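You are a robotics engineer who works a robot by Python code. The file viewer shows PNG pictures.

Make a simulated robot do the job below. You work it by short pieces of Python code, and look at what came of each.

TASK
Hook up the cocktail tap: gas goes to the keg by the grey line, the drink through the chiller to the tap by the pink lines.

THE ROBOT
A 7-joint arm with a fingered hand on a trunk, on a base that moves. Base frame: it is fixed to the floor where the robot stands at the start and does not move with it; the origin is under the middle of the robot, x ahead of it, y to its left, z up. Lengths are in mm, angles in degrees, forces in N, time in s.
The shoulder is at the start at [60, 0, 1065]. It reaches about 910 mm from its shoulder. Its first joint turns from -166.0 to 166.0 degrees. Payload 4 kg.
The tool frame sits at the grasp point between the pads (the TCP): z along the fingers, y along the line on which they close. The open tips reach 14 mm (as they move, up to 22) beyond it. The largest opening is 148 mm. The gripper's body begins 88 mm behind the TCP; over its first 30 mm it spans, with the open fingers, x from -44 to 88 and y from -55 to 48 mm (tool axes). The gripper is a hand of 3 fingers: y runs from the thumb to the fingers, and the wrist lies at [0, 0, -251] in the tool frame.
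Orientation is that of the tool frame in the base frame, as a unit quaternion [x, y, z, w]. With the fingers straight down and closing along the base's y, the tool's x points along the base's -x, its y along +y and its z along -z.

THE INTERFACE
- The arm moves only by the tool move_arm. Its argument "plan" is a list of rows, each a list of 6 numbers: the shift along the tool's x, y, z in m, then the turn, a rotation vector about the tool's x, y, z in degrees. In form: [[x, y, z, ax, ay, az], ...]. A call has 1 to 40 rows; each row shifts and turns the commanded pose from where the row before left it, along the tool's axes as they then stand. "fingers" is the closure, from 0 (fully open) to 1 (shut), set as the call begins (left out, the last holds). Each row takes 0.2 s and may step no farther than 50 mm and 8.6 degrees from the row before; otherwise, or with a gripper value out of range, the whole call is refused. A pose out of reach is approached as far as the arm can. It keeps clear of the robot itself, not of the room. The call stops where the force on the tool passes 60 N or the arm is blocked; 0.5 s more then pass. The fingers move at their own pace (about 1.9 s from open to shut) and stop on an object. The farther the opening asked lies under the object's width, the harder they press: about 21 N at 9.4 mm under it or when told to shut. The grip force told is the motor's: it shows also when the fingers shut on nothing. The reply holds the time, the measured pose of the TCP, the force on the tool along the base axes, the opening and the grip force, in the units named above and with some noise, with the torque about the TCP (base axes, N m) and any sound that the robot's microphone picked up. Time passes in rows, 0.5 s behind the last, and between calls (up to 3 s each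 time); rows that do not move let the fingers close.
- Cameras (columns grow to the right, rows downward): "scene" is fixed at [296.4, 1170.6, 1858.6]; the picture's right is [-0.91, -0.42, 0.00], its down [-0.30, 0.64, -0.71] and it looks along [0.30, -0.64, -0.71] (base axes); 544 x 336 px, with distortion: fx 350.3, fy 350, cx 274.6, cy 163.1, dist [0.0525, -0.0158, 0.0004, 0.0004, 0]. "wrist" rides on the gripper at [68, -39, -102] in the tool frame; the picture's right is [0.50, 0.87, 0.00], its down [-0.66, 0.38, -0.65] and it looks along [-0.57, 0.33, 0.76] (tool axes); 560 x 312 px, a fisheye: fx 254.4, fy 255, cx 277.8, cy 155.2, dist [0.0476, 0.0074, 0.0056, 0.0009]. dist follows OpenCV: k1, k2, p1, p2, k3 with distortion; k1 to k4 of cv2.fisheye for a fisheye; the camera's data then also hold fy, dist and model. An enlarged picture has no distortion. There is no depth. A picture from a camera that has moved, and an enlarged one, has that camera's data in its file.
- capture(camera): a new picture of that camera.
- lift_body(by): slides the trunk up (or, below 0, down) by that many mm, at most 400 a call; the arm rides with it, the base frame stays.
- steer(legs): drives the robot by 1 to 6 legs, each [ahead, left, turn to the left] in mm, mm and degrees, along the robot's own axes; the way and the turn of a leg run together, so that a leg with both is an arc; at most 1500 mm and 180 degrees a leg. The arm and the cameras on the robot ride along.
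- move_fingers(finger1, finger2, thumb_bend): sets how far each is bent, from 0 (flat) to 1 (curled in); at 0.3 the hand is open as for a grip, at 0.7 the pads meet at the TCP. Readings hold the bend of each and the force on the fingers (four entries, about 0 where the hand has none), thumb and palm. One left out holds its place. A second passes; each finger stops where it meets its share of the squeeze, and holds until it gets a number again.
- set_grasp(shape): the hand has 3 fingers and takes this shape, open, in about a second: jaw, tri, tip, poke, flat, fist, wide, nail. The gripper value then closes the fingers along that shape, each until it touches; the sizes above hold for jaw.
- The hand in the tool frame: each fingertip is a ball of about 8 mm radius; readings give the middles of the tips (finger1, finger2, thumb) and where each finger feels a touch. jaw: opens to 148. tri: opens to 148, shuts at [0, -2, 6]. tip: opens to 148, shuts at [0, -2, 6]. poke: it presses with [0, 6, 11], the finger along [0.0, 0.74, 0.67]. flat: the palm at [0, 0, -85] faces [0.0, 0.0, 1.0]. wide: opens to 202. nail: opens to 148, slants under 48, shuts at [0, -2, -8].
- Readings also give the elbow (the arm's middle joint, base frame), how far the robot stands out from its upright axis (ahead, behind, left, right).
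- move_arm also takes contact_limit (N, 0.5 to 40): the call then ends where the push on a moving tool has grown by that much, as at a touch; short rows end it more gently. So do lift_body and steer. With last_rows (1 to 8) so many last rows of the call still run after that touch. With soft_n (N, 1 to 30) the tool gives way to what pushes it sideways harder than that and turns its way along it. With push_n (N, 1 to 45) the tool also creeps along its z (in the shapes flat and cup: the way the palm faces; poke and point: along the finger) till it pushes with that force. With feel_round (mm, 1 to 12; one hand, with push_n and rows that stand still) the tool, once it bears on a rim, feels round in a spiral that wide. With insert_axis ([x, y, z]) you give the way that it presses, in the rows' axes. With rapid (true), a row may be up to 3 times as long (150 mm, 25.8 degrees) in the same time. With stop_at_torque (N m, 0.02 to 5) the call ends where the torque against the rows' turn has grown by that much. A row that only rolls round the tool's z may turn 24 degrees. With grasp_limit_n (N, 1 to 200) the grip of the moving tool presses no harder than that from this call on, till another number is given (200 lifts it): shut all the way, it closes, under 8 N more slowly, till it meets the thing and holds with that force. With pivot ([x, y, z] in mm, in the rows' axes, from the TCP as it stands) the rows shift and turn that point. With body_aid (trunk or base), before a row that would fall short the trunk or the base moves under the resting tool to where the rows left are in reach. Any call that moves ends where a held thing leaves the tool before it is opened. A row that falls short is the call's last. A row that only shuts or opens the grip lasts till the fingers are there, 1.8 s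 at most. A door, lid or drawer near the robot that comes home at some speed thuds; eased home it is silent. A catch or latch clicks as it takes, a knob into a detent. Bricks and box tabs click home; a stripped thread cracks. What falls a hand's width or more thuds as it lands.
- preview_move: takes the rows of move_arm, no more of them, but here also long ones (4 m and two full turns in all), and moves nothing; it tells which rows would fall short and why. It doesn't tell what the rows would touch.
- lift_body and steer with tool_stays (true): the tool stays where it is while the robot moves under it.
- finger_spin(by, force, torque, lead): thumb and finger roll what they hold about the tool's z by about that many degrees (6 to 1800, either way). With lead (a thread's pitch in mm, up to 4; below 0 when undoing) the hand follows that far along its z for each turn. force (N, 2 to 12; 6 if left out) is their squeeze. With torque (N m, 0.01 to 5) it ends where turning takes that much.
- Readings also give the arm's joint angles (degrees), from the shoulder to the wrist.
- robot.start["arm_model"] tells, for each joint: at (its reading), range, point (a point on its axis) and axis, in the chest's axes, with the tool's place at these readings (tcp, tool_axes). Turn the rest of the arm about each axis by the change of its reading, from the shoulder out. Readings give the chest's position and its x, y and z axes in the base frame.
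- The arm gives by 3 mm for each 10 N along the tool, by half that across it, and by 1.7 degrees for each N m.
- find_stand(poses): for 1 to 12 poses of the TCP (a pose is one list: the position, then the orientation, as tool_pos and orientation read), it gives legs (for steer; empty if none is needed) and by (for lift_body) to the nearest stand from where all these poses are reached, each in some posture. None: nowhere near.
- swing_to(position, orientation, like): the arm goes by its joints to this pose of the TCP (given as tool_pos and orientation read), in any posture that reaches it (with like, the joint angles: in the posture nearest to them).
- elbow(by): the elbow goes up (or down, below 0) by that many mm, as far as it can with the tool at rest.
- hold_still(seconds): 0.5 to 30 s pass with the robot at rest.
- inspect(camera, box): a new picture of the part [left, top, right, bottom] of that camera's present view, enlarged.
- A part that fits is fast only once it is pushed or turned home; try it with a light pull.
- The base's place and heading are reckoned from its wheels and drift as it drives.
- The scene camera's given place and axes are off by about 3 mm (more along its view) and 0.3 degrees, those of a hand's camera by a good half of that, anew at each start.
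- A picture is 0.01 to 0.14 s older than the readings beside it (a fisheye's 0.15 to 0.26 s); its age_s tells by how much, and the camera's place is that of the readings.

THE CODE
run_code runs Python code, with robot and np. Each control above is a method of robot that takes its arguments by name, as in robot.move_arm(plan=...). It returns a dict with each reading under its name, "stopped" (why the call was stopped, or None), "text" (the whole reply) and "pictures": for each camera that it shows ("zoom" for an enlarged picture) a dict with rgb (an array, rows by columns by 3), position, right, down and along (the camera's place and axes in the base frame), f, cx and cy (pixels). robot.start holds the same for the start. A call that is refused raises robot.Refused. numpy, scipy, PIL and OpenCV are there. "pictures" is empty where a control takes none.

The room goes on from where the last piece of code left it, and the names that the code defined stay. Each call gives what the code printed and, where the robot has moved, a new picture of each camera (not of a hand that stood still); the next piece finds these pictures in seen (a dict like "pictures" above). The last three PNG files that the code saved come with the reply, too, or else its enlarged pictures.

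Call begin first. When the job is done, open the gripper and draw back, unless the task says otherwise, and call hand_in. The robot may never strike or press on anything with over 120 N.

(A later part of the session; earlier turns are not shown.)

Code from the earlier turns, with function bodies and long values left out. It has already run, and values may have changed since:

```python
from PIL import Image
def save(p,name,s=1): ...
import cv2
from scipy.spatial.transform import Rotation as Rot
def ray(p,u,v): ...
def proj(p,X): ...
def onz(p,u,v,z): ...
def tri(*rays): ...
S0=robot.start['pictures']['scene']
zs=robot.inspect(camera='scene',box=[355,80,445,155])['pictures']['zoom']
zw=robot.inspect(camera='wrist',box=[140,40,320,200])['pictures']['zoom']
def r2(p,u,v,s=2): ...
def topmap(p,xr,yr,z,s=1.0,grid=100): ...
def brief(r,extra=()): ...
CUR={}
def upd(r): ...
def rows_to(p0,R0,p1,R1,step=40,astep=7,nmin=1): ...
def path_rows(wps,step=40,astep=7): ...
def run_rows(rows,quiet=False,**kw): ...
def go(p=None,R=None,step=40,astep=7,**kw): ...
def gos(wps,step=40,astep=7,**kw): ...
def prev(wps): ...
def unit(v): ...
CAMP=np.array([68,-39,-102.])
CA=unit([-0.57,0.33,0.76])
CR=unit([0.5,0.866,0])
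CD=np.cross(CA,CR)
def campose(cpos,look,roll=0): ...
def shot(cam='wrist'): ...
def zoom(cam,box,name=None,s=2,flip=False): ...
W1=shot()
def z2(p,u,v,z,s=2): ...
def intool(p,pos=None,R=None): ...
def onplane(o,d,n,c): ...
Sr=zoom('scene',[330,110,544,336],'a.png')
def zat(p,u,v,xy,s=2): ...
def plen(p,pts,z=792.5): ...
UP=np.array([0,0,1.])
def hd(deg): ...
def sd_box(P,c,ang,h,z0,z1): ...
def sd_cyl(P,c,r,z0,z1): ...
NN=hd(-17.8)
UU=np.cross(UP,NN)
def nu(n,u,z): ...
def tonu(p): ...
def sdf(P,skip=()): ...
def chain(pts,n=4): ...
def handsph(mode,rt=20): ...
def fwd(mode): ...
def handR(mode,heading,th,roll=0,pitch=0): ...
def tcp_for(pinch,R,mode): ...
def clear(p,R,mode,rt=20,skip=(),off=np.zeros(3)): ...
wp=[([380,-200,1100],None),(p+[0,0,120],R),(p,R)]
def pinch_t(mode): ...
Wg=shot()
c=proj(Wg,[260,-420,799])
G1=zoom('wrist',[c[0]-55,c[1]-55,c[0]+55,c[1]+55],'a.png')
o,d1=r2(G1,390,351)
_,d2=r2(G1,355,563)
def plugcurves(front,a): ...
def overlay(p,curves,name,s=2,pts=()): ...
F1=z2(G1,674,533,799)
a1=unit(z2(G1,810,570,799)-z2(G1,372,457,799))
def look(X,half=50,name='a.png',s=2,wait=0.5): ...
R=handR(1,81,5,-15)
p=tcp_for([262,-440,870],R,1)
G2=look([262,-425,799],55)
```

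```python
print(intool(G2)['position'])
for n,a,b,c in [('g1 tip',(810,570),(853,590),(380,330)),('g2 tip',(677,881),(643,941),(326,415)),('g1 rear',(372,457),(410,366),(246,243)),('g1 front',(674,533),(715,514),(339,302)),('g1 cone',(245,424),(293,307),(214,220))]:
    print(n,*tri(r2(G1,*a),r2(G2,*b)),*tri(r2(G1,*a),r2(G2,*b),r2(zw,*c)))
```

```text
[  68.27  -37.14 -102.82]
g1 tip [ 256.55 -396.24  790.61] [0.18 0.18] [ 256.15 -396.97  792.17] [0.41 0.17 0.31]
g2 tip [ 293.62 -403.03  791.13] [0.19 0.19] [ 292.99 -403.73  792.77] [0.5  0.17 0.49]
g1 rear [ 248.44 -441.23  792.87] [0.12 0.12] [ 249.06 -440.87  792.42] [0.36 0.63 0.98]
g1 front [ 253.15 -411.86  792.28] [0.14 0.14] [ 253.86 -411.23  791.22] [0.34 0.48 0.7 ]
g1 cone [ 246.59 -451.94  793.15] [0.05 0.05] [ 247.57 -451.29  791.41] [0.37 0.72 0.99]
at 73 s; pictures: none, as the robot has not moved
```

```python
def fing(b1,b2=None,th=None,wait=1.0):
    kw=dict(finger1=b1,finger2=b1 if b2 is None else b2)
    if th is not None: kw['thumb_bend']=th
    robot.move_fingers(**kw); r=upd(robot.hold_still(seconds=wait))
    print('bend',r['bend'],'tips',r['fingertips'],'ff',r['finger forces'],'F',r.get('mean force'))
    return r
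def settle(p,R,n=2,tol=0.6,**kw):
    for i in range(n):
        upd(robot.hold_still(seconds=0.5))
        if np.linalg.norm(CUR['p']-p)<tol and (CUR['R'].inv()*R).magnitude()<0.008: break
        go(p,R,quiet=True,**kw)
fing(0.61)
H=80.8; PIN=np.array([253.2,-411.9,792.3])-hd(H)*16+np.cross(UP,hd(H))*1.0
R=handR(1,H,25); 
r=go(tcp_for(PIN+[0,0,28],R,1),R)
settle(tcp_for(PIN+[0,0,28],R,1),R)
G3=look(PIN+[0,0,8],60)
```

```text
bend [0.61, 0.61, 1.0] tips [[20.7, 12.3, 6.1], [-22.0, 12.2, 6.3], [-0.3, 27.6, -41.2]] ff [0.0, 0.0, 0.0, 0.0, 0.0, 0.0] F [-0.11, -0.16, -0.2]
t 76.7 pos [248.2, -436.8, 819.7] q [0.077, 0.974, 0.211, 0.016] F [-0.8, -0.3, -0.2] T [-0.01, 0.01, 0.03] open 36.7 gf 0.0 stop None joint angles:[-76.7, -71.1, -120.7, 75.2, -40.4, 81.0, -126.1]
at 80 s; pictures: scene, wrist, a.png
```

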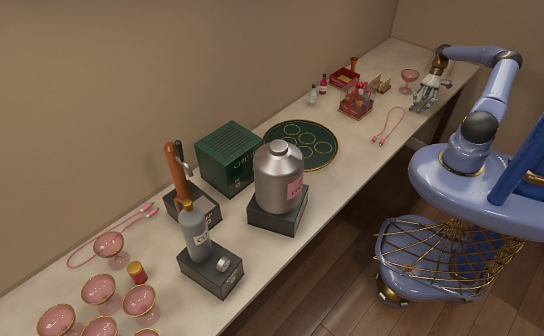

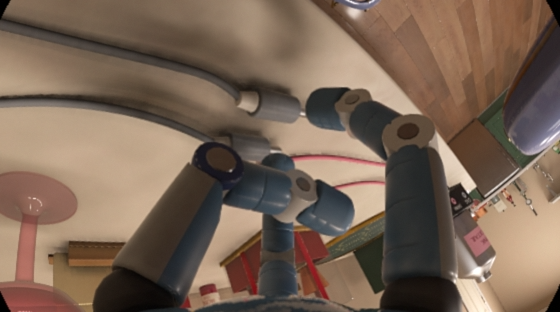

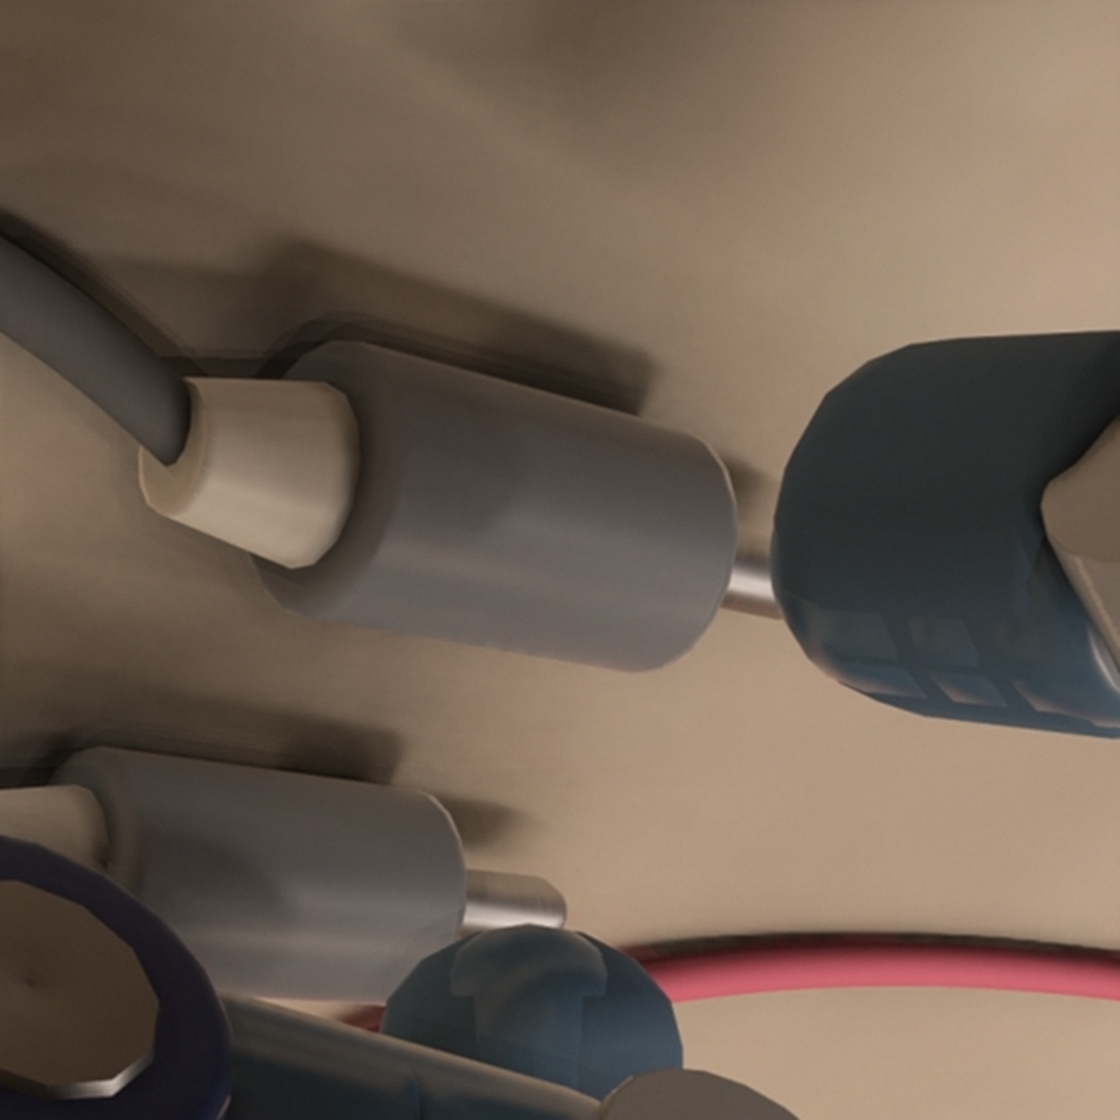

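```python
for n,a,b,c in [('g1 rear',(372,457),(410,366),(327,477)),('g1 front',(674,533),(715,514),(672,553))]:
    print(n,*tri(r2(G1,*a),r2(G2,*b),r2(G3,*c)))
def pinchpos(mode=1): return CUR['p']+CUR['R'].apply(pinch_t(mode))
def tipsb(): return CUR['R'].apply(np.array(CUR['r']['fingertips']))+CUR['p']
print(pinchpos())
r=go(tcp_for(PIN+[0,0,-5],R,1),R,step=3,contact_limit=2.5)
print(r['text']); print(tipsb())
```

```text
g1 rear [ 249.13 -440.84  790.71] [0.41 0.3  0.32]
g1 front [ 253.81 -411.28  790.48] [0.21 0.41 0.3 ]
[ 249.96 -428.31  819.26]
t 82.4 pos [247.9, -439.0, 790.6] q [0.08, 0.974, 0.213, 0.017] F [0.4, 0.7, 0.7] T [0.03, -0.03, 0.03] open 36.5 gf 1.0 stop stopped in row 11: the force on the tool changed by as much as was asked; the commanded pose now lies on the row's line, as far along as the tool got joint angles:[-77.2, -74.2, -121.9, 74.2, -42.1, 79.0, -126.2]
clock: 82.4
tool_pos: [247.9, -439.0, 790.6]
orientation: [0.08, 0.974, 0.213, 0.017]
force: [0.4, 0.7, 0.7]
ft_torque: [0.03, -0.03, 0.03]
opening: 36.5
gripper_force: 1.0
shape: fingers
bend: [0.62, 0.61, 1.0]
finger forces: [0.4, 0.6, 0.0, 0.0, 0.0, 0.0]
fingertips: [[21.0, 11.6, 5.3], [-20.9, 11.5, 6.0], [-0.6, 28.4, -38.4]]
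touch: [[22.4, 7.0, 14.6], [-22.6, 7.6, 14.2], -]
joint angles: [-77.2, -74.2, -121.9, 74.2, -42.1, 79.0, -126.2]
elbow: [16.5, -334.1, 1136.8]
joints allow a turn about the tool's z of: [310.0, -50.0]
trunk travel left (down, up): [-500.0, 90.0]
robot x, y, heading: [-1.9, -4.0, 0.1]
stands out: [310.0, 285.0, 310.0, 606.0]
chest position: [0.3, 0.1, 1064.7]
chest axes: [[1.0, 0.0, 0.0], [0.0, 1.0, 0.0], [0.0, 0.0, 1.0]]
stopped in row 11: the force on the tool changed by as much as was asked; the commanded pose now lies on the row's line, as far along as the tool got
[[ 229.26 -422.99  790.64]
 [ 270.63 -429.62  789.93]
 [ 250.13 -429.45  837.35]]
at 82 s; pictures: scene, wrist
```

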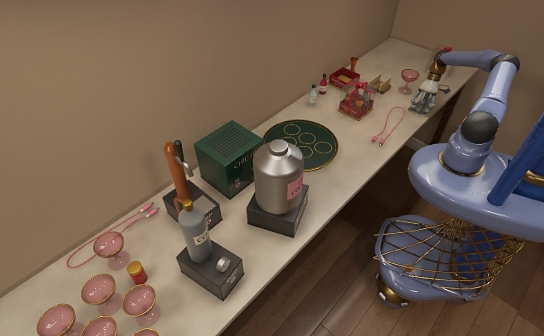

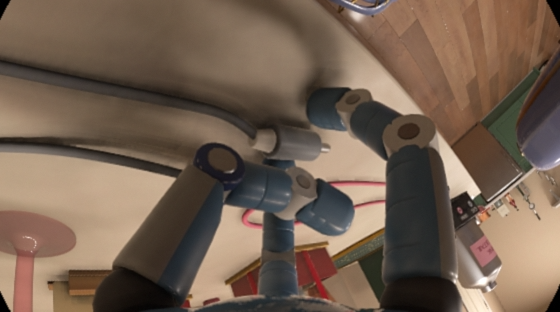

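```python
ZT=780
print(CUR['R'].apply([[22.4,7,14.6],[-22.6,7.6,14.2]])+CUR['p'])
def shift(v,n=1,**kw):
    d=CUR['R'].inv().apply(np.array(v,float))/1000/n
    return run_rows([[*map(float,d),0,0,0]]*n,**kw)
shift([0,0,0.8])
r=fing(0.70,wait=1.0); print(r['text'])
G4=look(pinchpos(),50)
```

```text
[[ 227.82 -423.06  780.28]
 [ 272.28 -430.02  780.85]]
t 83.4 pos [248.7, -439.6, 791.5] q [0.08, 0.974, 0.213, 0.017] F [1.2, -0.5, 0.7] T [0.04, -0.03, -0.04] open 38.2 gf 0.4 stop None joint angles:[-77.3, -74.2, -121.9, 74.1, -42.2, 79.1, -126.2]
bend [0.63, 0.63, 1.0] tips [[16.1, 7.0, 10.5], [-14.8, 7.7, 10.5], [-0.6, 29.3, -37.9]] ff [8.9, 7.6, 0.0, 0.0, 0.1, 0.1] F [-0.36, 0.59, 12.39]
clock: 85.5
tool_pos: [247.3, -438.1, 795.0]
orientation: [0.08, 0.973, 0.214, 0.017]
force: [-0.5, 0.5, 12.2]
mean force: [-0.36, 0.59, 12.39]
ft_torque: [0.19, 0.04, 0.02]
opening: 39.7
gripper_force: 8.9
shape: fingers
bend: [0.63, 0.63, 1.0]
finger forces: [8.9, 7.6, 0.0, 0.0, 0.1, 0.1]
fingertips: [[16.1, 7.0, 10.5], [-14.8, 7.7, 10.5], [-0.6, 29.3, -37.9]]
touch: [[15.7, 5.8, 16.1], [-14.9, 5.2, 16.4], -]
joint angles: [-77.2, -73.9, -121.6, 73.9, -41.8, 79.8, -126.3]
elbow: [18.3, -325.5, 1142.7]
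trunk travel left (down, up): [-500.0, 90.0]
robot x, y, heading: [-1.9, -4.0, 0.1]
stands out: [299.0, 285.0, 311.0, 607.0]
chest position: [-0.1, 0.6, 1064.7]
chest axes: [[1.0, 0.0, 0.0004], [0.0, 1.0, -0.0005], [-0.0004, 0.0005, 1.0]]
at 86 s; pictures: scene, wrist, a.png
```

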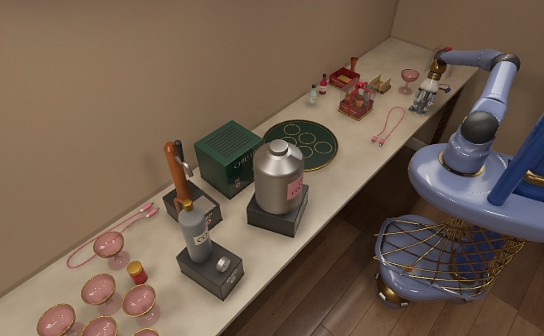

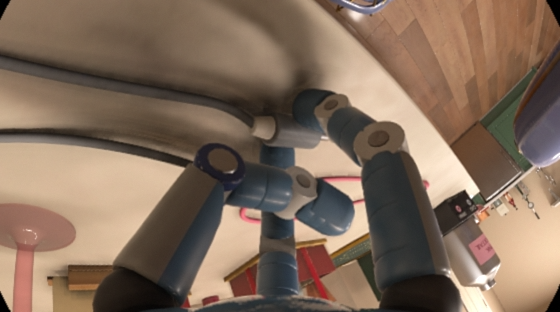

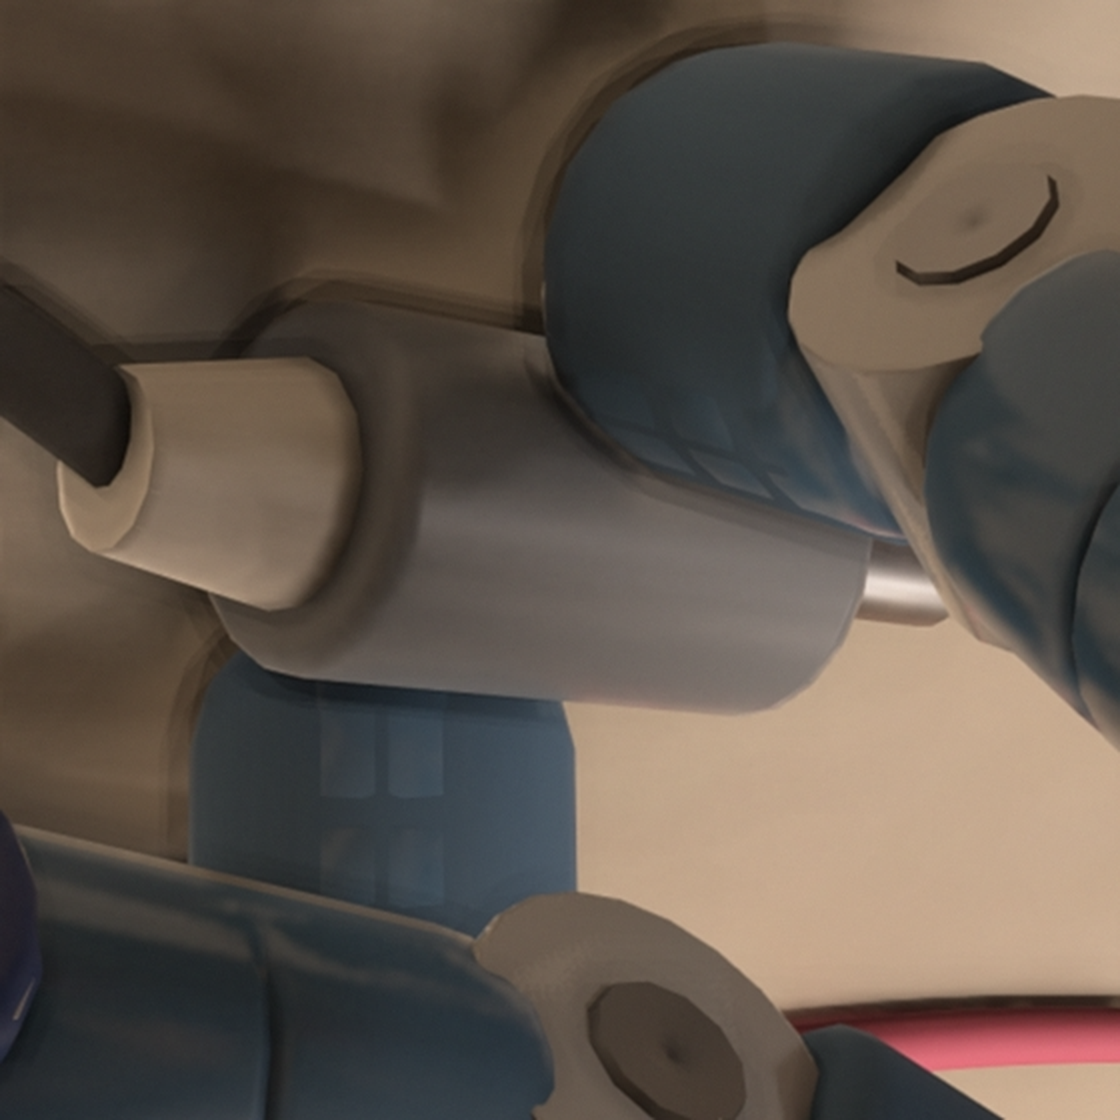

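```python
def st(r=None):
    r=upd(robot.hold_still(seconds=0.6)) if r is None else r
    print('pos',r['tool_pos'],'bend',r['bend'],'tips',r['fingertips'],'ff',r['finger forces'],'touch',r.get('touch'),'F',r.get('mean force'),'T',r['ft_torque']); return r
shift([0,0,8],4); st()
shift([0,0,35],5); st()
G5=look(pinchpos(),50)
```

```text
t 88.3 pos [247.4, -439.4, 799.6] q [0.081, 0.973, 0.213, 0.017] F [-0.2, -0.3, -0.6] T [0.0, 0.02, 0.0] open 41.9 gf 3.1 stop None joint angles:[-77.0, -73.4, -121.3, 74.4, -41.8, 79.7, -126.0]
pos [247.5, -439.4, 799.5] bend [0.64, 0.64, 1.0] tips [[14.5, 4.5, 11.5], [-14.9, 5.1, 11.8], [-0.8, 27.9, -38.1]] ff [3.1, 3.4, 0.0, 0.0, 0.1, 0.0] touch [[9.2, 4.6, 12.2], [-9.0, 5.2, 11.1], None] F [0.32, -0.04, 0.01] T [0.01, -0.02, 0.03]
t 90.3 pos [247.9, -438.8, 834.2] q [0.082, 0.974, 0.213, 0.017] F [-0.2, -0.5, 0.1] T [-0.01, 0.01, -0.01] open 42.3 gf 3.7 stop None joint angles:[-76.1, -70.3, -119.1, 74.9, -40.3, 82.6, -125.3]
pos [247.8, -438.7, 833.8] bend [0.64, 0.64, 1.0] tips [[14.5, 4.5, 11.5], [-14.9, 5.1, 11.8], [-0.8, 27.9, -38.1]] ff [3.2, 3.3, 0.0, 0.0, 0.1, 0.0] touch [[9.6, 4.9, 12.3], [-9.2, 4.8, 10.8], None] F [0.18, -0.2, 0.0] T [-0.02, 0.03, 0.01]
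at 91 s; pictures: scene, wrist, a.png
```

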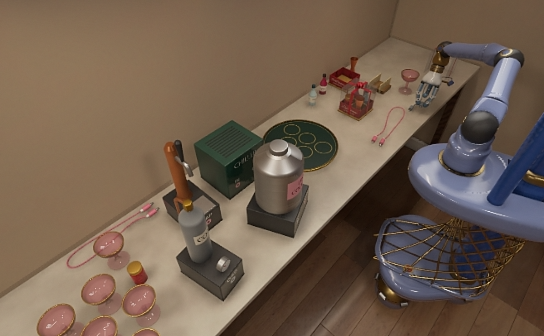

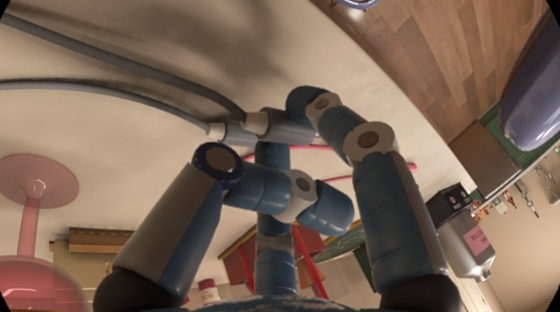

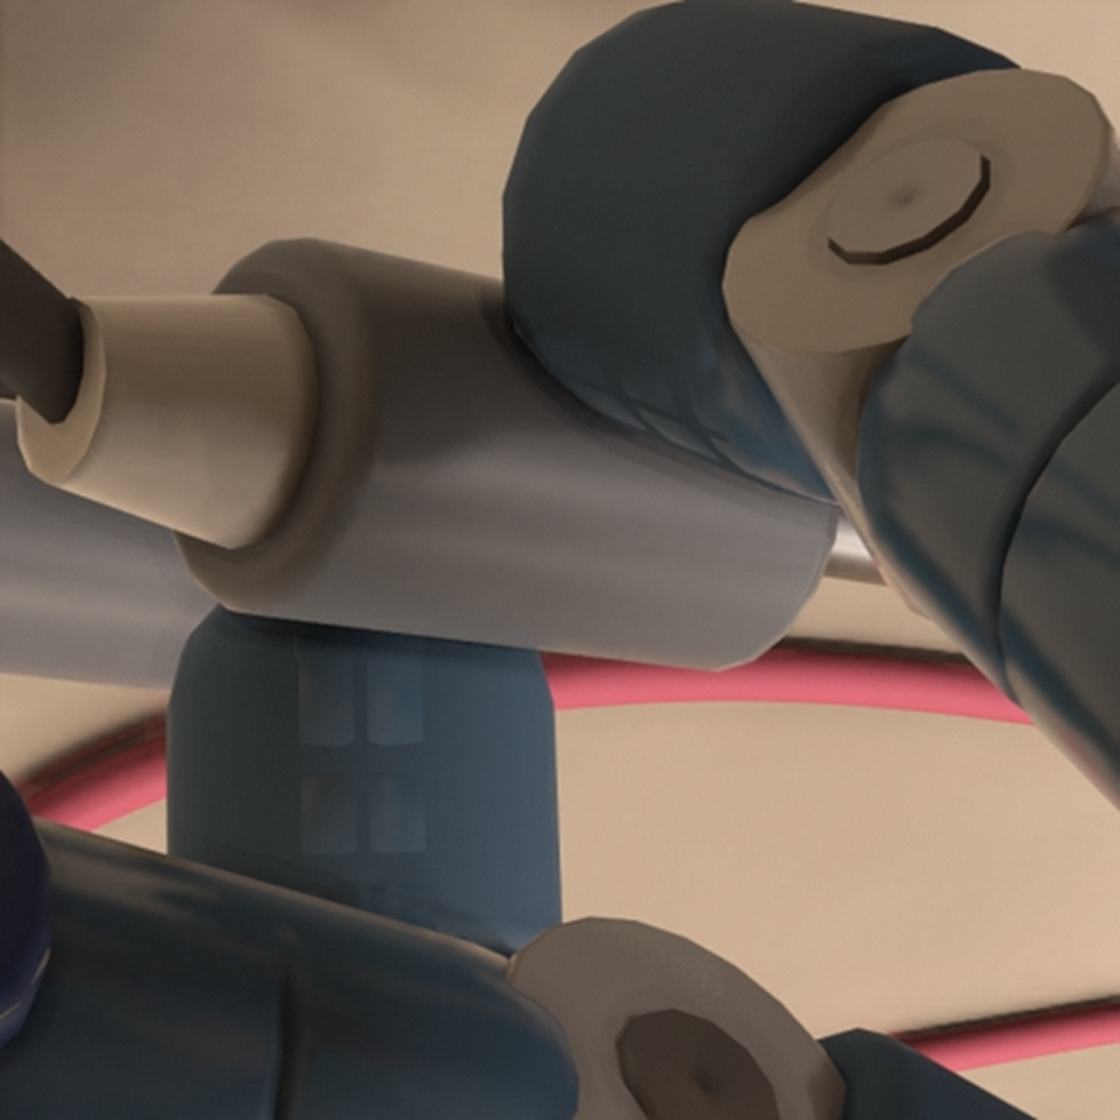

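```python
shift([0,0,-30],4)
for b in (0.73,0.77):
    robot.move_fingers(finger1=b,finger2=b); st()
G6=look(pinchpos(),50)
```

```text
t 92.7 pos [248.3, -438.1, 804.9] q [0.082, 0.973, 0.213, 0.017] F [-0.8, 0.1, -0.4] T [-0.03, -0.01, 0.02] open 42.0 gf 2.6 stop None joint angles:[-76.6, -73.3, -120.4, 74.4, -42.1, 80.5, -125.6]
pos [248.2, -438.2, 805.0] bend [0.64, 0.64, 1.0] tips [[14.7, 6.1, 10.1], [-14.5, 6.0, 9.6], [0.1, 27.6, -39.0]] ff [4.1, 4.1, 0.1, 0.1, 0.1, 0.0] touch [[9.0, 5.8, 11.5], [-9.2, 6.1, 9.6], None] F [0.28, 0.08, -0.52] T [0.02, 0.03, 0.01]
pos [248.2, -438.2, 805.0] bend [0.64, 0.66, 1.0] tips [[14.6, 3.5, 9.2], [-14.9, 4.3, 8.0], [0.1, 27.6, -39.0]] ff [6.6, 6.6, 0.1, 0.0, 0.0, 0.1] touch [[10.5, 4.1, 10.1], [-8.2, 4.0, 9.3], None] F [-0.02, 0.18, -0.23] T [0.03, -0.01, -0.03]
at 96 s; pictures: scene, wrist, a.png
```

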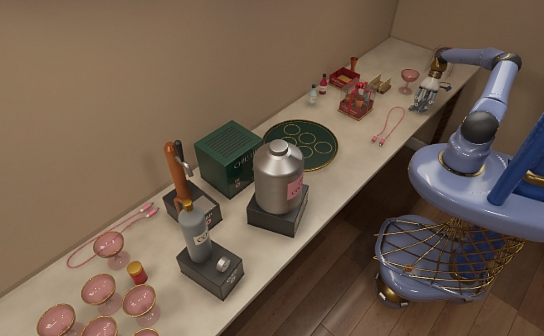

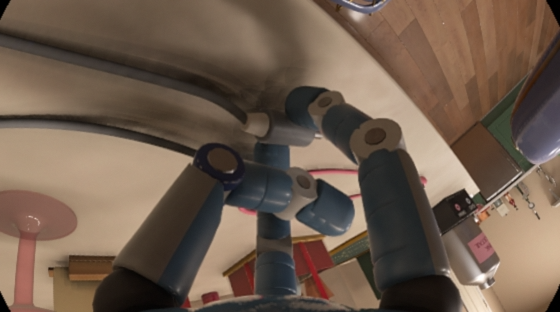

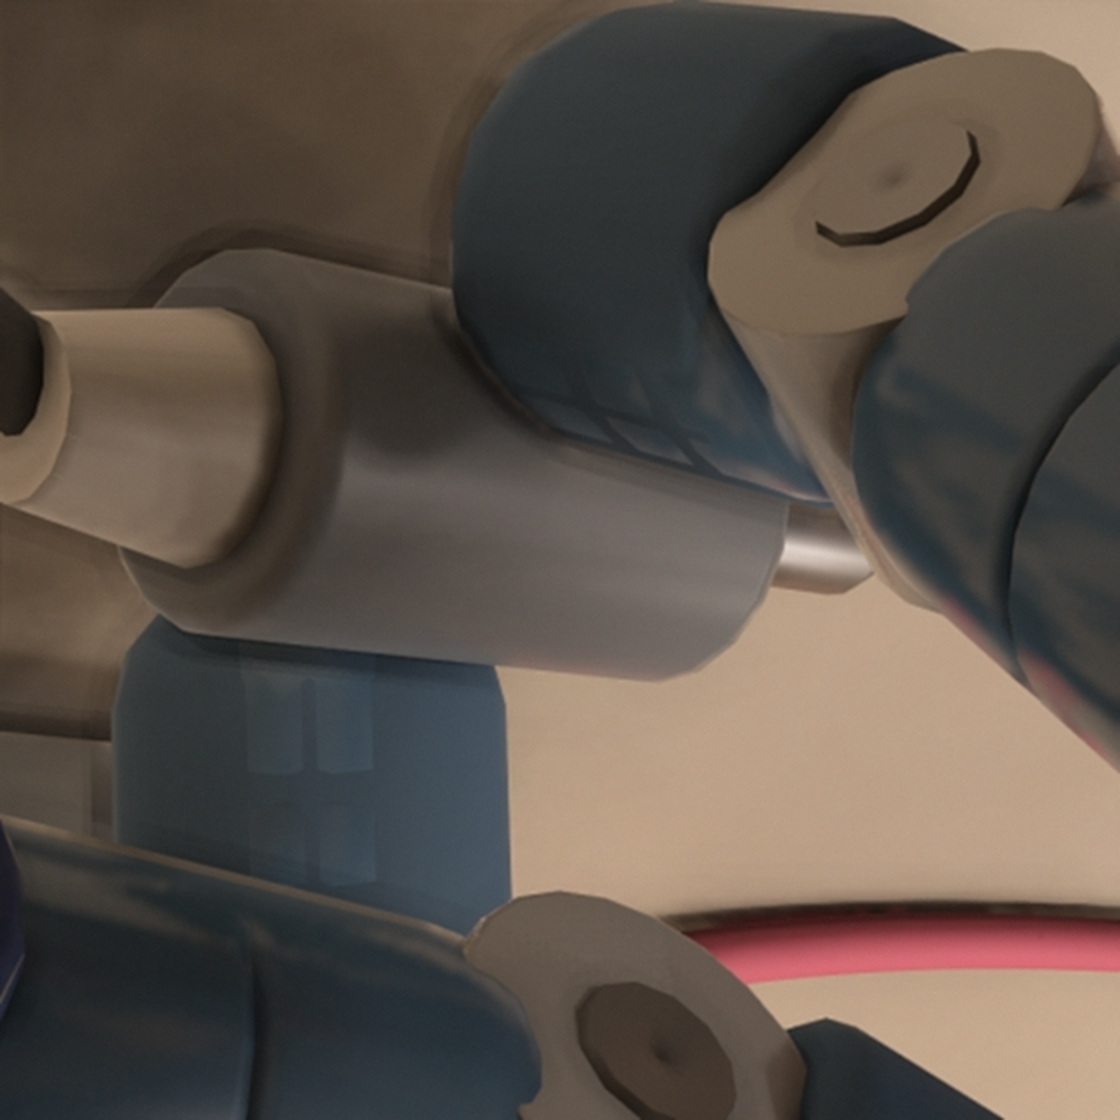

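```python
X=z2(Sr,1050,530,0);print('leg',X,tonu(X))
X=z2(Sr,600,585,0);print('wheel',X)
X=z2(Sr,646,175,860);print('plate front',X)
Image.fromarray(np.hstack([topmap(W1,(-1200,1200),(-500,2500),0,.3,200)])).save('a.png')
Image.fromarray(np.hstack([topmap(S0,(-1200,1200),(-1500,1500),0,.3,200)])).save('b.png')
```

```text
leg [-675.61 -251.1     0.  ] [-566.51 -445.61    0.  ]
wheel [ 61.67 204.34   0.  ]
plate front [228.69  74.02 860.  ]
at 96 s; pictures: a.png, b.png
```

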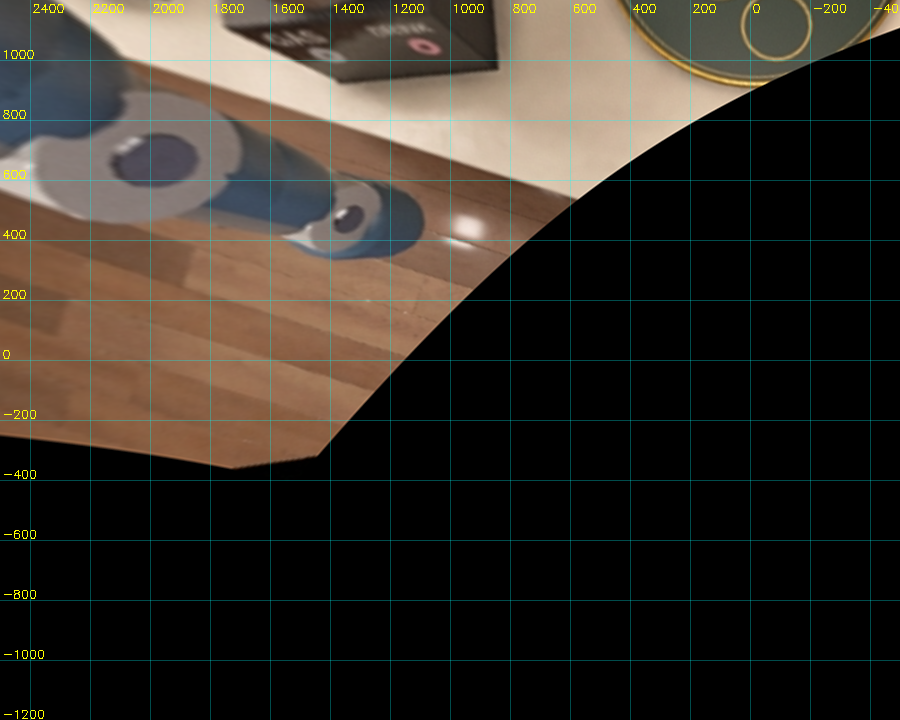

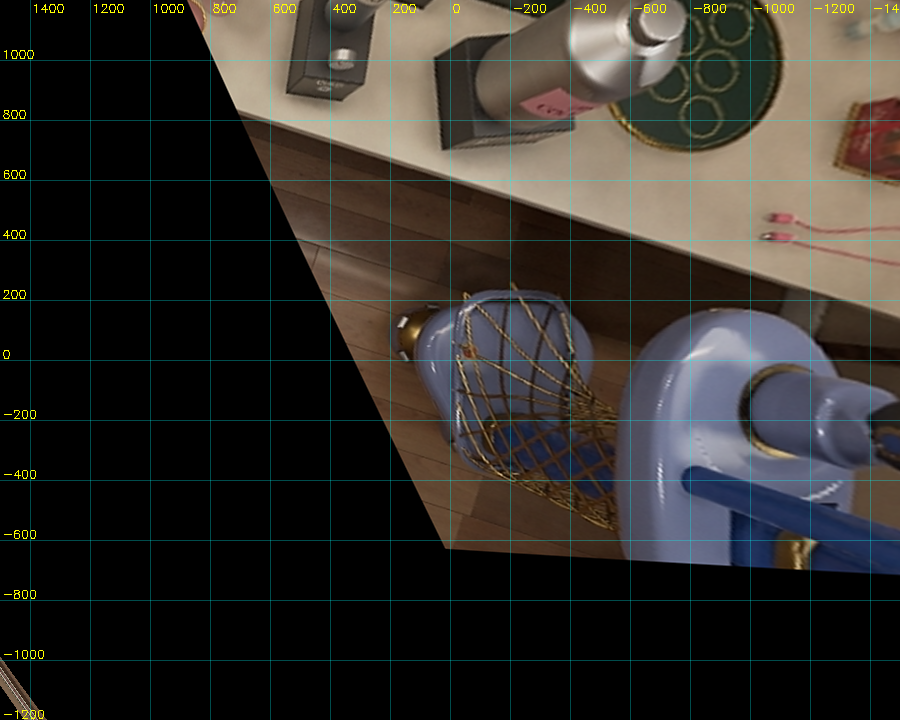

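```python
def pinch_t(mode): return fwd(mode)*5.0+np.array([0,0,9.5])
r=upd(robot.lift_body(by=85)); brief(r)
def PW(pin,h,th=25,roll=0,pitch=0,mode=1):
    R=handR(mode,h,th,roll,pitch); return (tcp_for(pin,R,mode),R)
wp=[PW([255,-450,1000],70,pitch=10),PW([260,-460,1150],30,pitch=20),PW([265,-460,1300],-10,pitch=35),PW([268,-445,1450],-30,pitch=50),PW([268,-430,1560],-30,pitch=55)]
prev(wp)
r=gos(wp[:2],step=20,astep=4)
```

```text
t 97.7 pos [248.1, -438.6, 889.6] q [0.081, 0.973, 0.213, 0.017] F [0.1, 1.1, 0.2] T [-0.02, -0.03, -0.01] open 40.9 gf 6.8 stop None
every row is in reach
fingertips at the last pose, as now bent (base frame): [[274.0, -417.0, 1559.0], [259.0, -441.0, 1559.0], [230.0, -409.0, 1591.0]]
t 101.7 pos [250.5, -466.2, 1152.6] q [0.459, 0.801, 0.333, 0.19] F [0.1, -1.1, -0.1] T [0.01, 0.01, 0.0] open 41.0 gf 6.3 stop None joint angles:[-60.2, -56.7, -108.9, 69.2, -7.1, 86.1, -90.7]
at 102 s; pictures: scene, wrist
```

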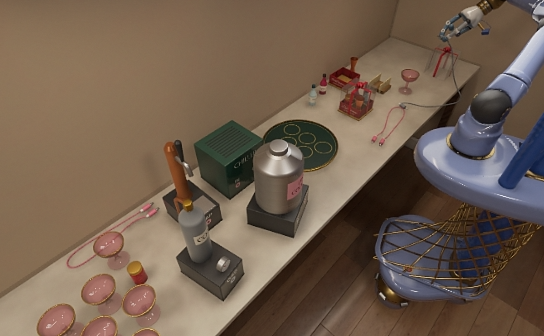

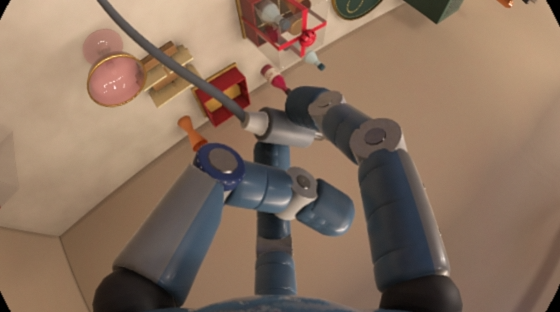

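```python
z=zoom('scene',[360,10,500,150],'a.png')
```

```text
at 103 s; pictures: a.png
```

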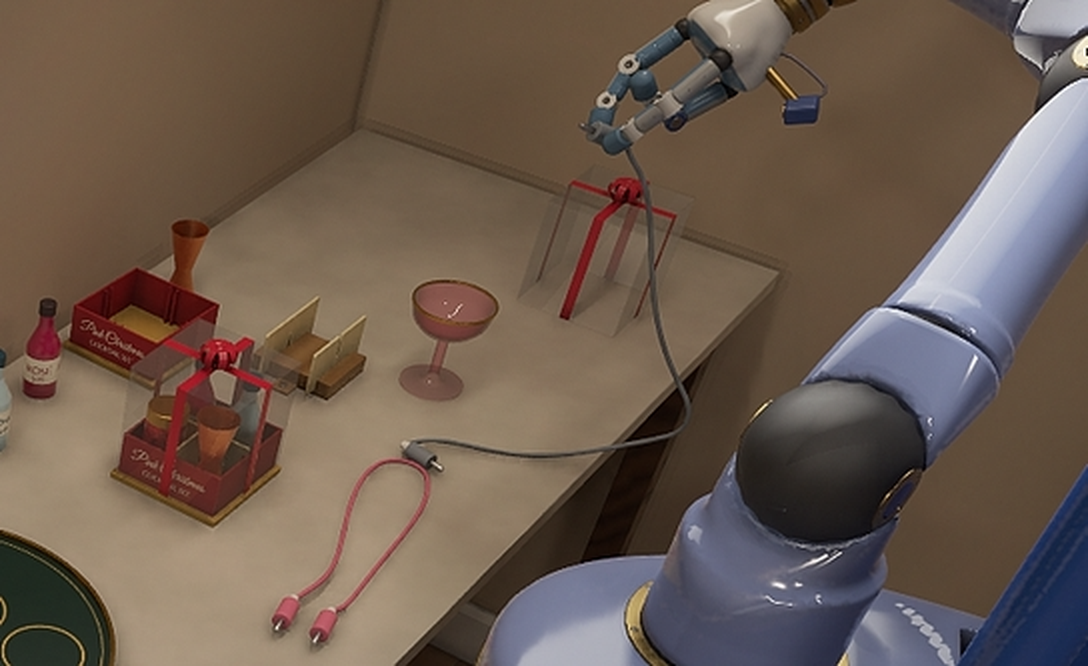

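```python
r=gos([PW([275,-440,1300],0,pitch=30),PW([290,-410,1420],-25,pitch=45)],step=15,astep=3)
z=zoom('scene',[360,0,520,160],'a.png')
r=gos([PW([290,-400,1560],-30,pitch=55)],step=12,astep=3); st()
z=zoom('scene',[360,0,520,160],'b.png')
```

```text
t 107.8 pos [281.4, -405.1, 1418.2] q [0.689, 0.439, 0.308, 0.487] F [0.1, -0.2, -0.7] T [0.01, 0.0, 0.04] open 41.0 gf 6.5 stop None joint angles:[2.6, -29.6, -57.5, 103.5, 28.5, 39.5, -58.2]
t 110.9 pos [281.4, -393.6, 1557.6] q [0.663, 0.384, 0.322, 0.556] F [-1.0, 0.2, -0.1] T [0.01, 0.03, 0.02] open 40.8 gf 5.3 stop None joint angles:[9.6, -25.4, -47.9, 87.8, 30.0, 42.2, -47.1]
pos [281.6, -393.7, 1557.5] bend [0.64, 0.66, 1.0] tips [[14.6, 3.5, 9.2], [-14.9, 4.3, 8.0], [-0.1, 28.7, -38.0]] ff [6.2, 6.3, 0.0, 0.0, 0.0, 0.0] touch [[9.8, 3.9, 10.1], [-8.0, 4.3, 8.9], None] F [-0.56, 0.17, -0.69] T [-0.04, 0.0, -0.03]
at 112 s; pictures: scene, wrist, a.png, b.png
```

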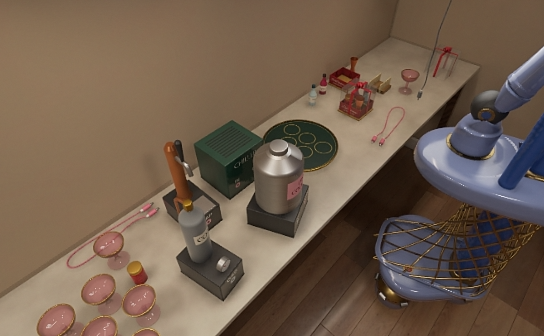

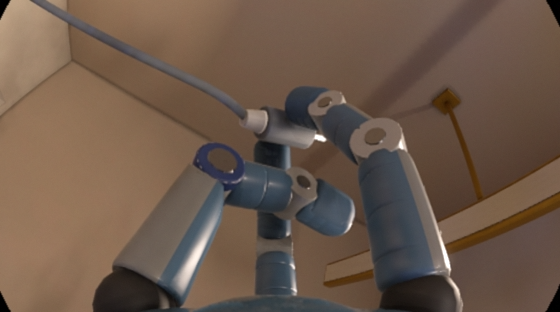

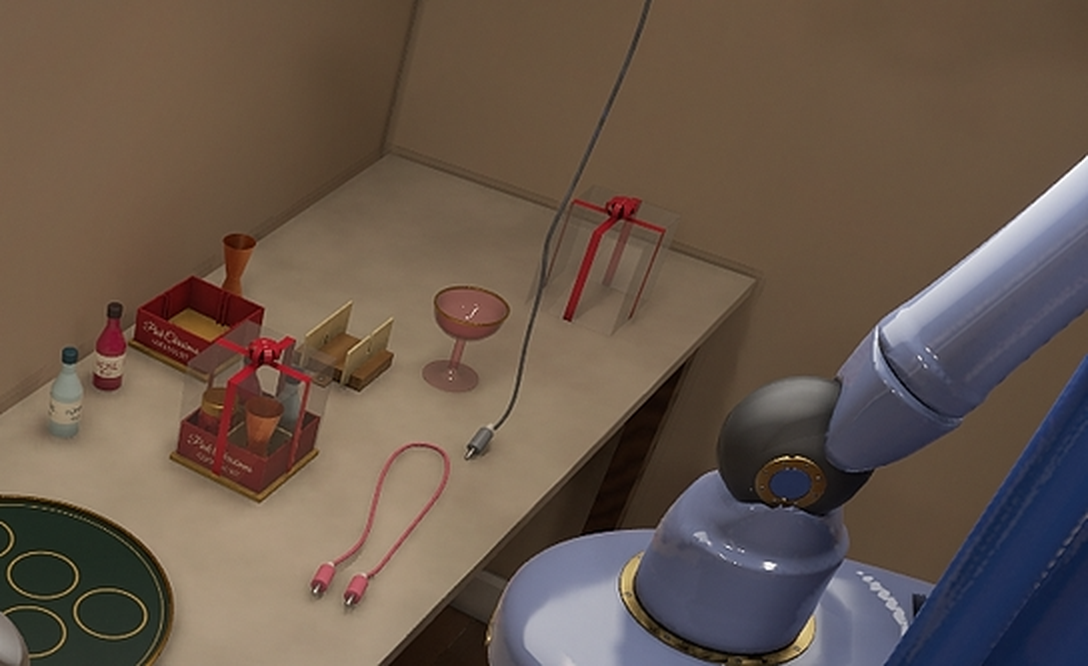

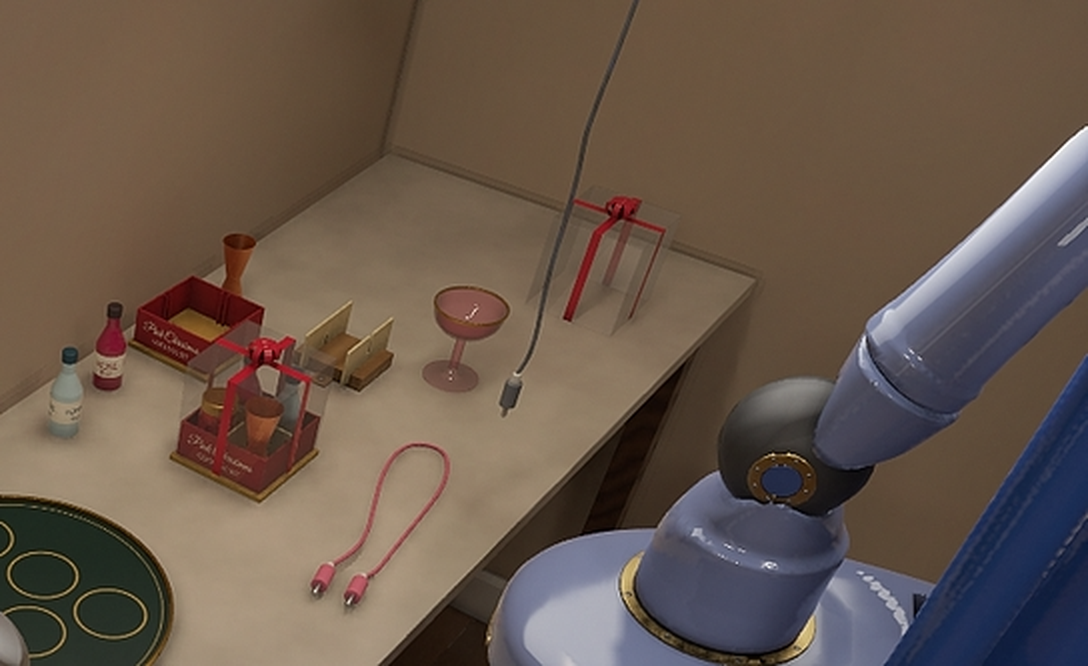

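```python
print('low plug',zat(z,504,414,(278,-393)))
pin=nu(345,60,1560)
best=[]
d=unit(-NN*0.62+UU*0.55-UP*0.55)
for h in range(-20,181,10):
  for roll in range(-90,91,10):
    for pitch in range(0,71,10):
        p,R=PW(pin,h,25,roll,pitch); w=p+R.apply([0,0,-251]); dist=np.linalg.norm(w-[60,0,1150])
        if dist<620: best.append((round(float(R.apply(CA)@d),2),h,roll,pitch,round(dist)))
best.sort(reverse=True);print(best[:8])
r=gos([PW(nu(355,-150,1560),-20,pitch=50),PW(pin,0,pitch=45)],step=15,astep=3)
```

```text
low plug [ 269.37 -392.85  880.22]
[(0.85, 40, -90, 0, 617), (0.83, 60, -90, 30, 617), (0.82, 50, -90, 20, 612), (0.79, 40, -90, 10, 604), (0.76, 80, -90, 50, 620), (0.76, 60, -90, 40, 608), (0.76, 50, -90, 30, 601), (0.76, 30, -90, 0, 597)]
t 119.8 pos [336.5, -49.0, 1558.8] q [0.579, 0.579, 0.407, 0.405] F [0.6, 0.0, -0.8] T [0.03, 0.0, 0.04] open 40.7 gf 6.2 stop None joint angles:[21.2, -40.0, -4.8, 95.4, 25.9, 60.2, -25.6]
at 120 s; pictures: scene, wrist
```

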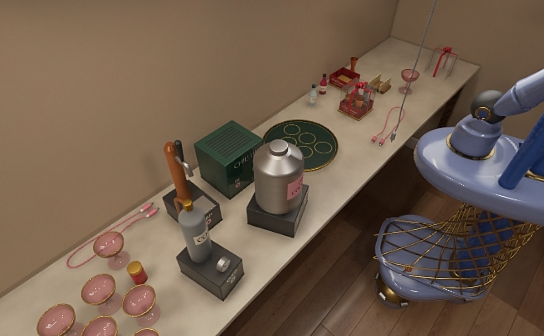

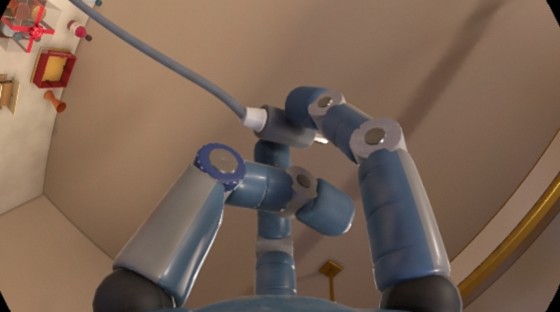

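```python
wp=[PW(pin,30,25,-45,40),PW(pin,60,25,-85,35)]
rr=prev(wp)
if 'every row' in rr['text']:
    r=gos(wp,step=15,astep=5)
    Wb=shot(); 
    Image.fromarray(topmap(Wb,(-1500,900),(-500,2500),0,.3,200)).save('a.png'); save(Wb,'b.png',2)
```

```text
every row is in reach
fingertips at the last pose, as now bent (base frame): [[341.0, -56.0, 1572.0], [352.0, -44.0, 1549.0], [391.0, -76.0, 1564.0]]
t 128.7 pos [347.9, -57.4, 1554.5] q [0.111, 0.63, 0.532, -0.555] F [0.1, -0.3, 0.0] T [-0.03, -0.03, 0.01] open 40.6 gf 6.5 stop None joint angles:[-119.2, -63.0, -64.4, 55.4, 39.1, 108.7, 9.0]
at 129 s; pictures: scene, wrist, a.png, b.png
```

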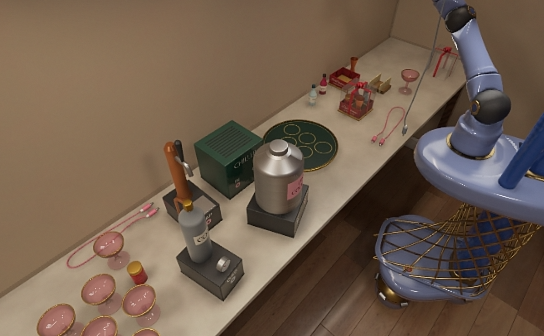

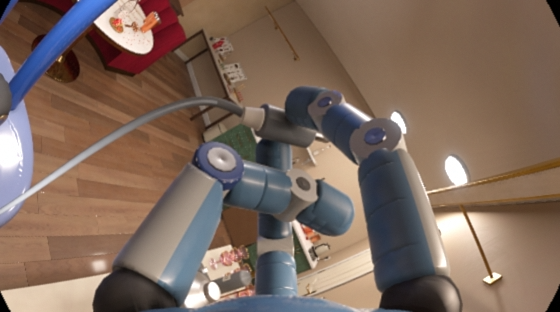

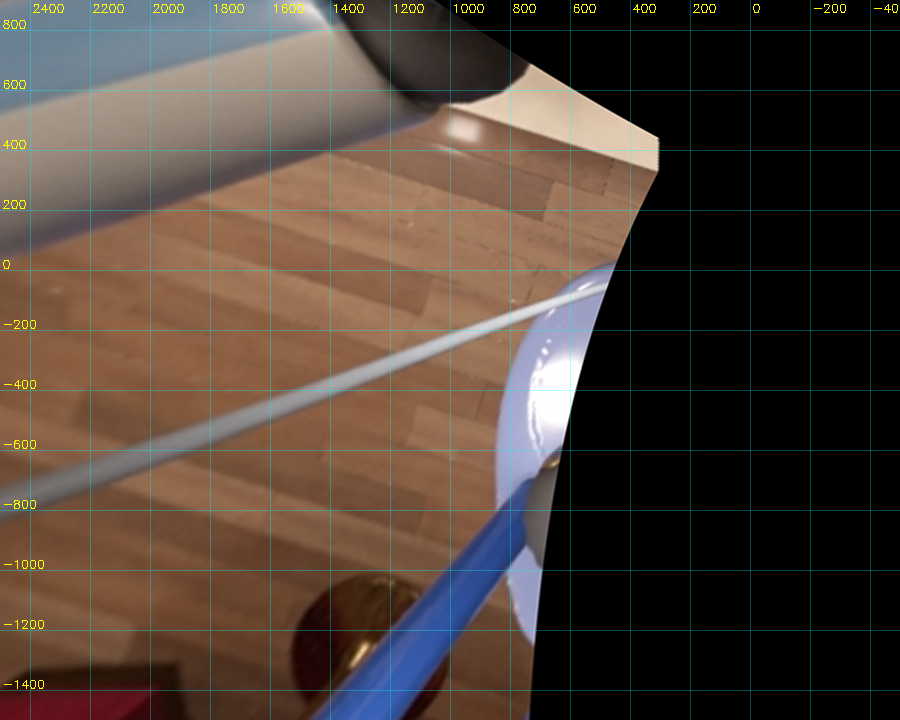

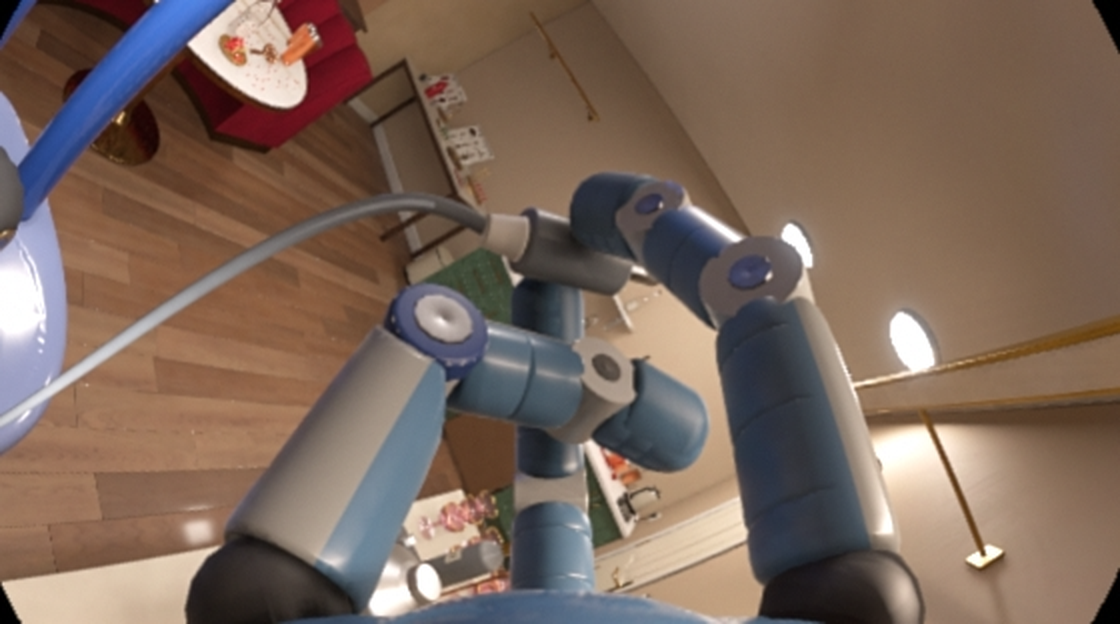

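```python
def camat(pos,q):
    R=Rot.from_quat(q); p=dict(Wb); p['position']=np.array(pos)+R.apply(CAMP); p['right']=R.apply(CR);p['down']=R.apply(CD);p['along']=R.apply(CA); return p
c1=camat([281.6,-393.7,1557.5],[0.663,0.384,0.322,0.556]);c2=camat([336.5,-49,1558.8],[0.579,0.579,0.407,0.405])
X,e=tri(ray(c1,447,98),ray(c2,330,268));print(X,tonu(X),e, zat(c1,483,197,X[:2],1))
r=gos([PW(pin,30,25,-45,40),PW(nu(335,60,1565),0,pitch=45)],step=15,astep=5)
print(r['robot x, y, heading'],r['stands out'],r['elbow'])
```

```text
[ 751.8  -591.79 1955.47] [ 896.72 -333.64 1955.47] [2.38 2.38] [ 657.73 -691.61 2333.66]
t 138.6 pos [328.3, -46.0, 1565.5] q [0.58, 0.579, 0.404, 0.406] F [0.9, -0.3, -1.2] T [0.03, 0.03, 0.0] open 40.7 gf 5.7 stop None joint angles:[-28.7, -44.7, -8.7, 93.9, -26.6, 62.4, 15.0]
[-1.9, -4.0, 0.1] [352.0, 285.0, 310.0, 261.0] [-123.4, -106.5, 1415.2]
at 139 s; pictures: scene, wrist
```

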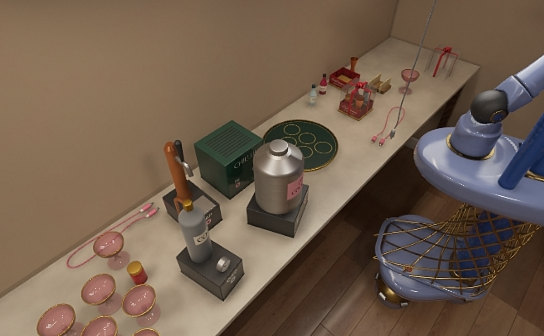

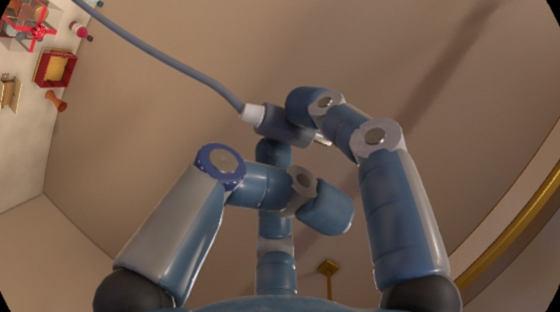

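```python
r=upd(robot.steer(legs=[[0,100,-17.9]])); brief(r,['robot x, y, heading']); print(tonu(pinchpos()))
r=upd(robot.hold_still(seconds=2))
x,y,h=r['robot x, y, heading']; print(tonu([x,y,0]))
```

```text
t 141.0 pos [313.4, -45.6, 1563.5] q [0.662, 0.483, 0.338, 0.463] F [-0.2, 0.3, -0.7] T [-0.03, -0.03, -0.01] open 40.7 gf 6.3 stop None robot x, y, heading:[15.5, 96.9, -18.0]
[ 322.98   52.39 1564.94]
[-14.87  96.68   0.  ]
at 143 s; pictures: scene, wrist
```

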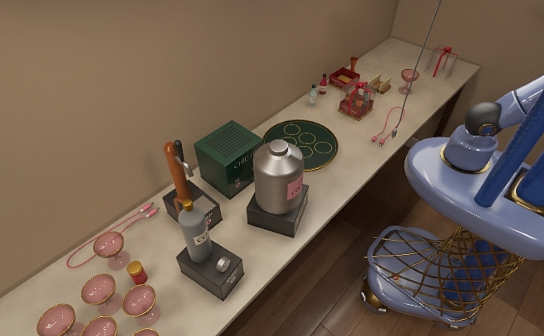

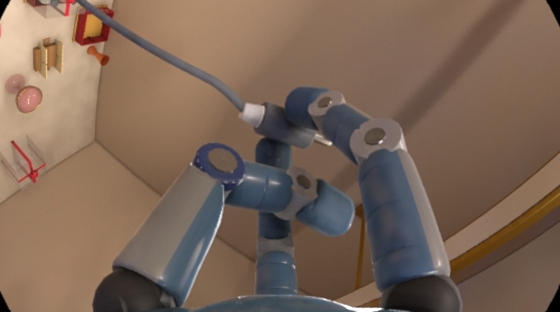

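```python
r=upd(robot.steer(legs=[[0,710,0]])); brief(r,['robot x, y, heading']); print(tonu(pinchpos()))
r=upd(robot.hold_still(seconds=3))
```

```text
t 148.2 pos [529.6, 625.9, 1564.4] q [0.662, 0.483, 0.338, 0.463] F [-0.4, 0.7, -1.3] T [0.0, 0.04, -0.03] open 40.5 gf 5.9 stop None robot x, y, heading:[231.1, 767.4, -17.7]
[ 323.55  757.84 1565.84]
at 151 s; pictures: scene, wrist
```

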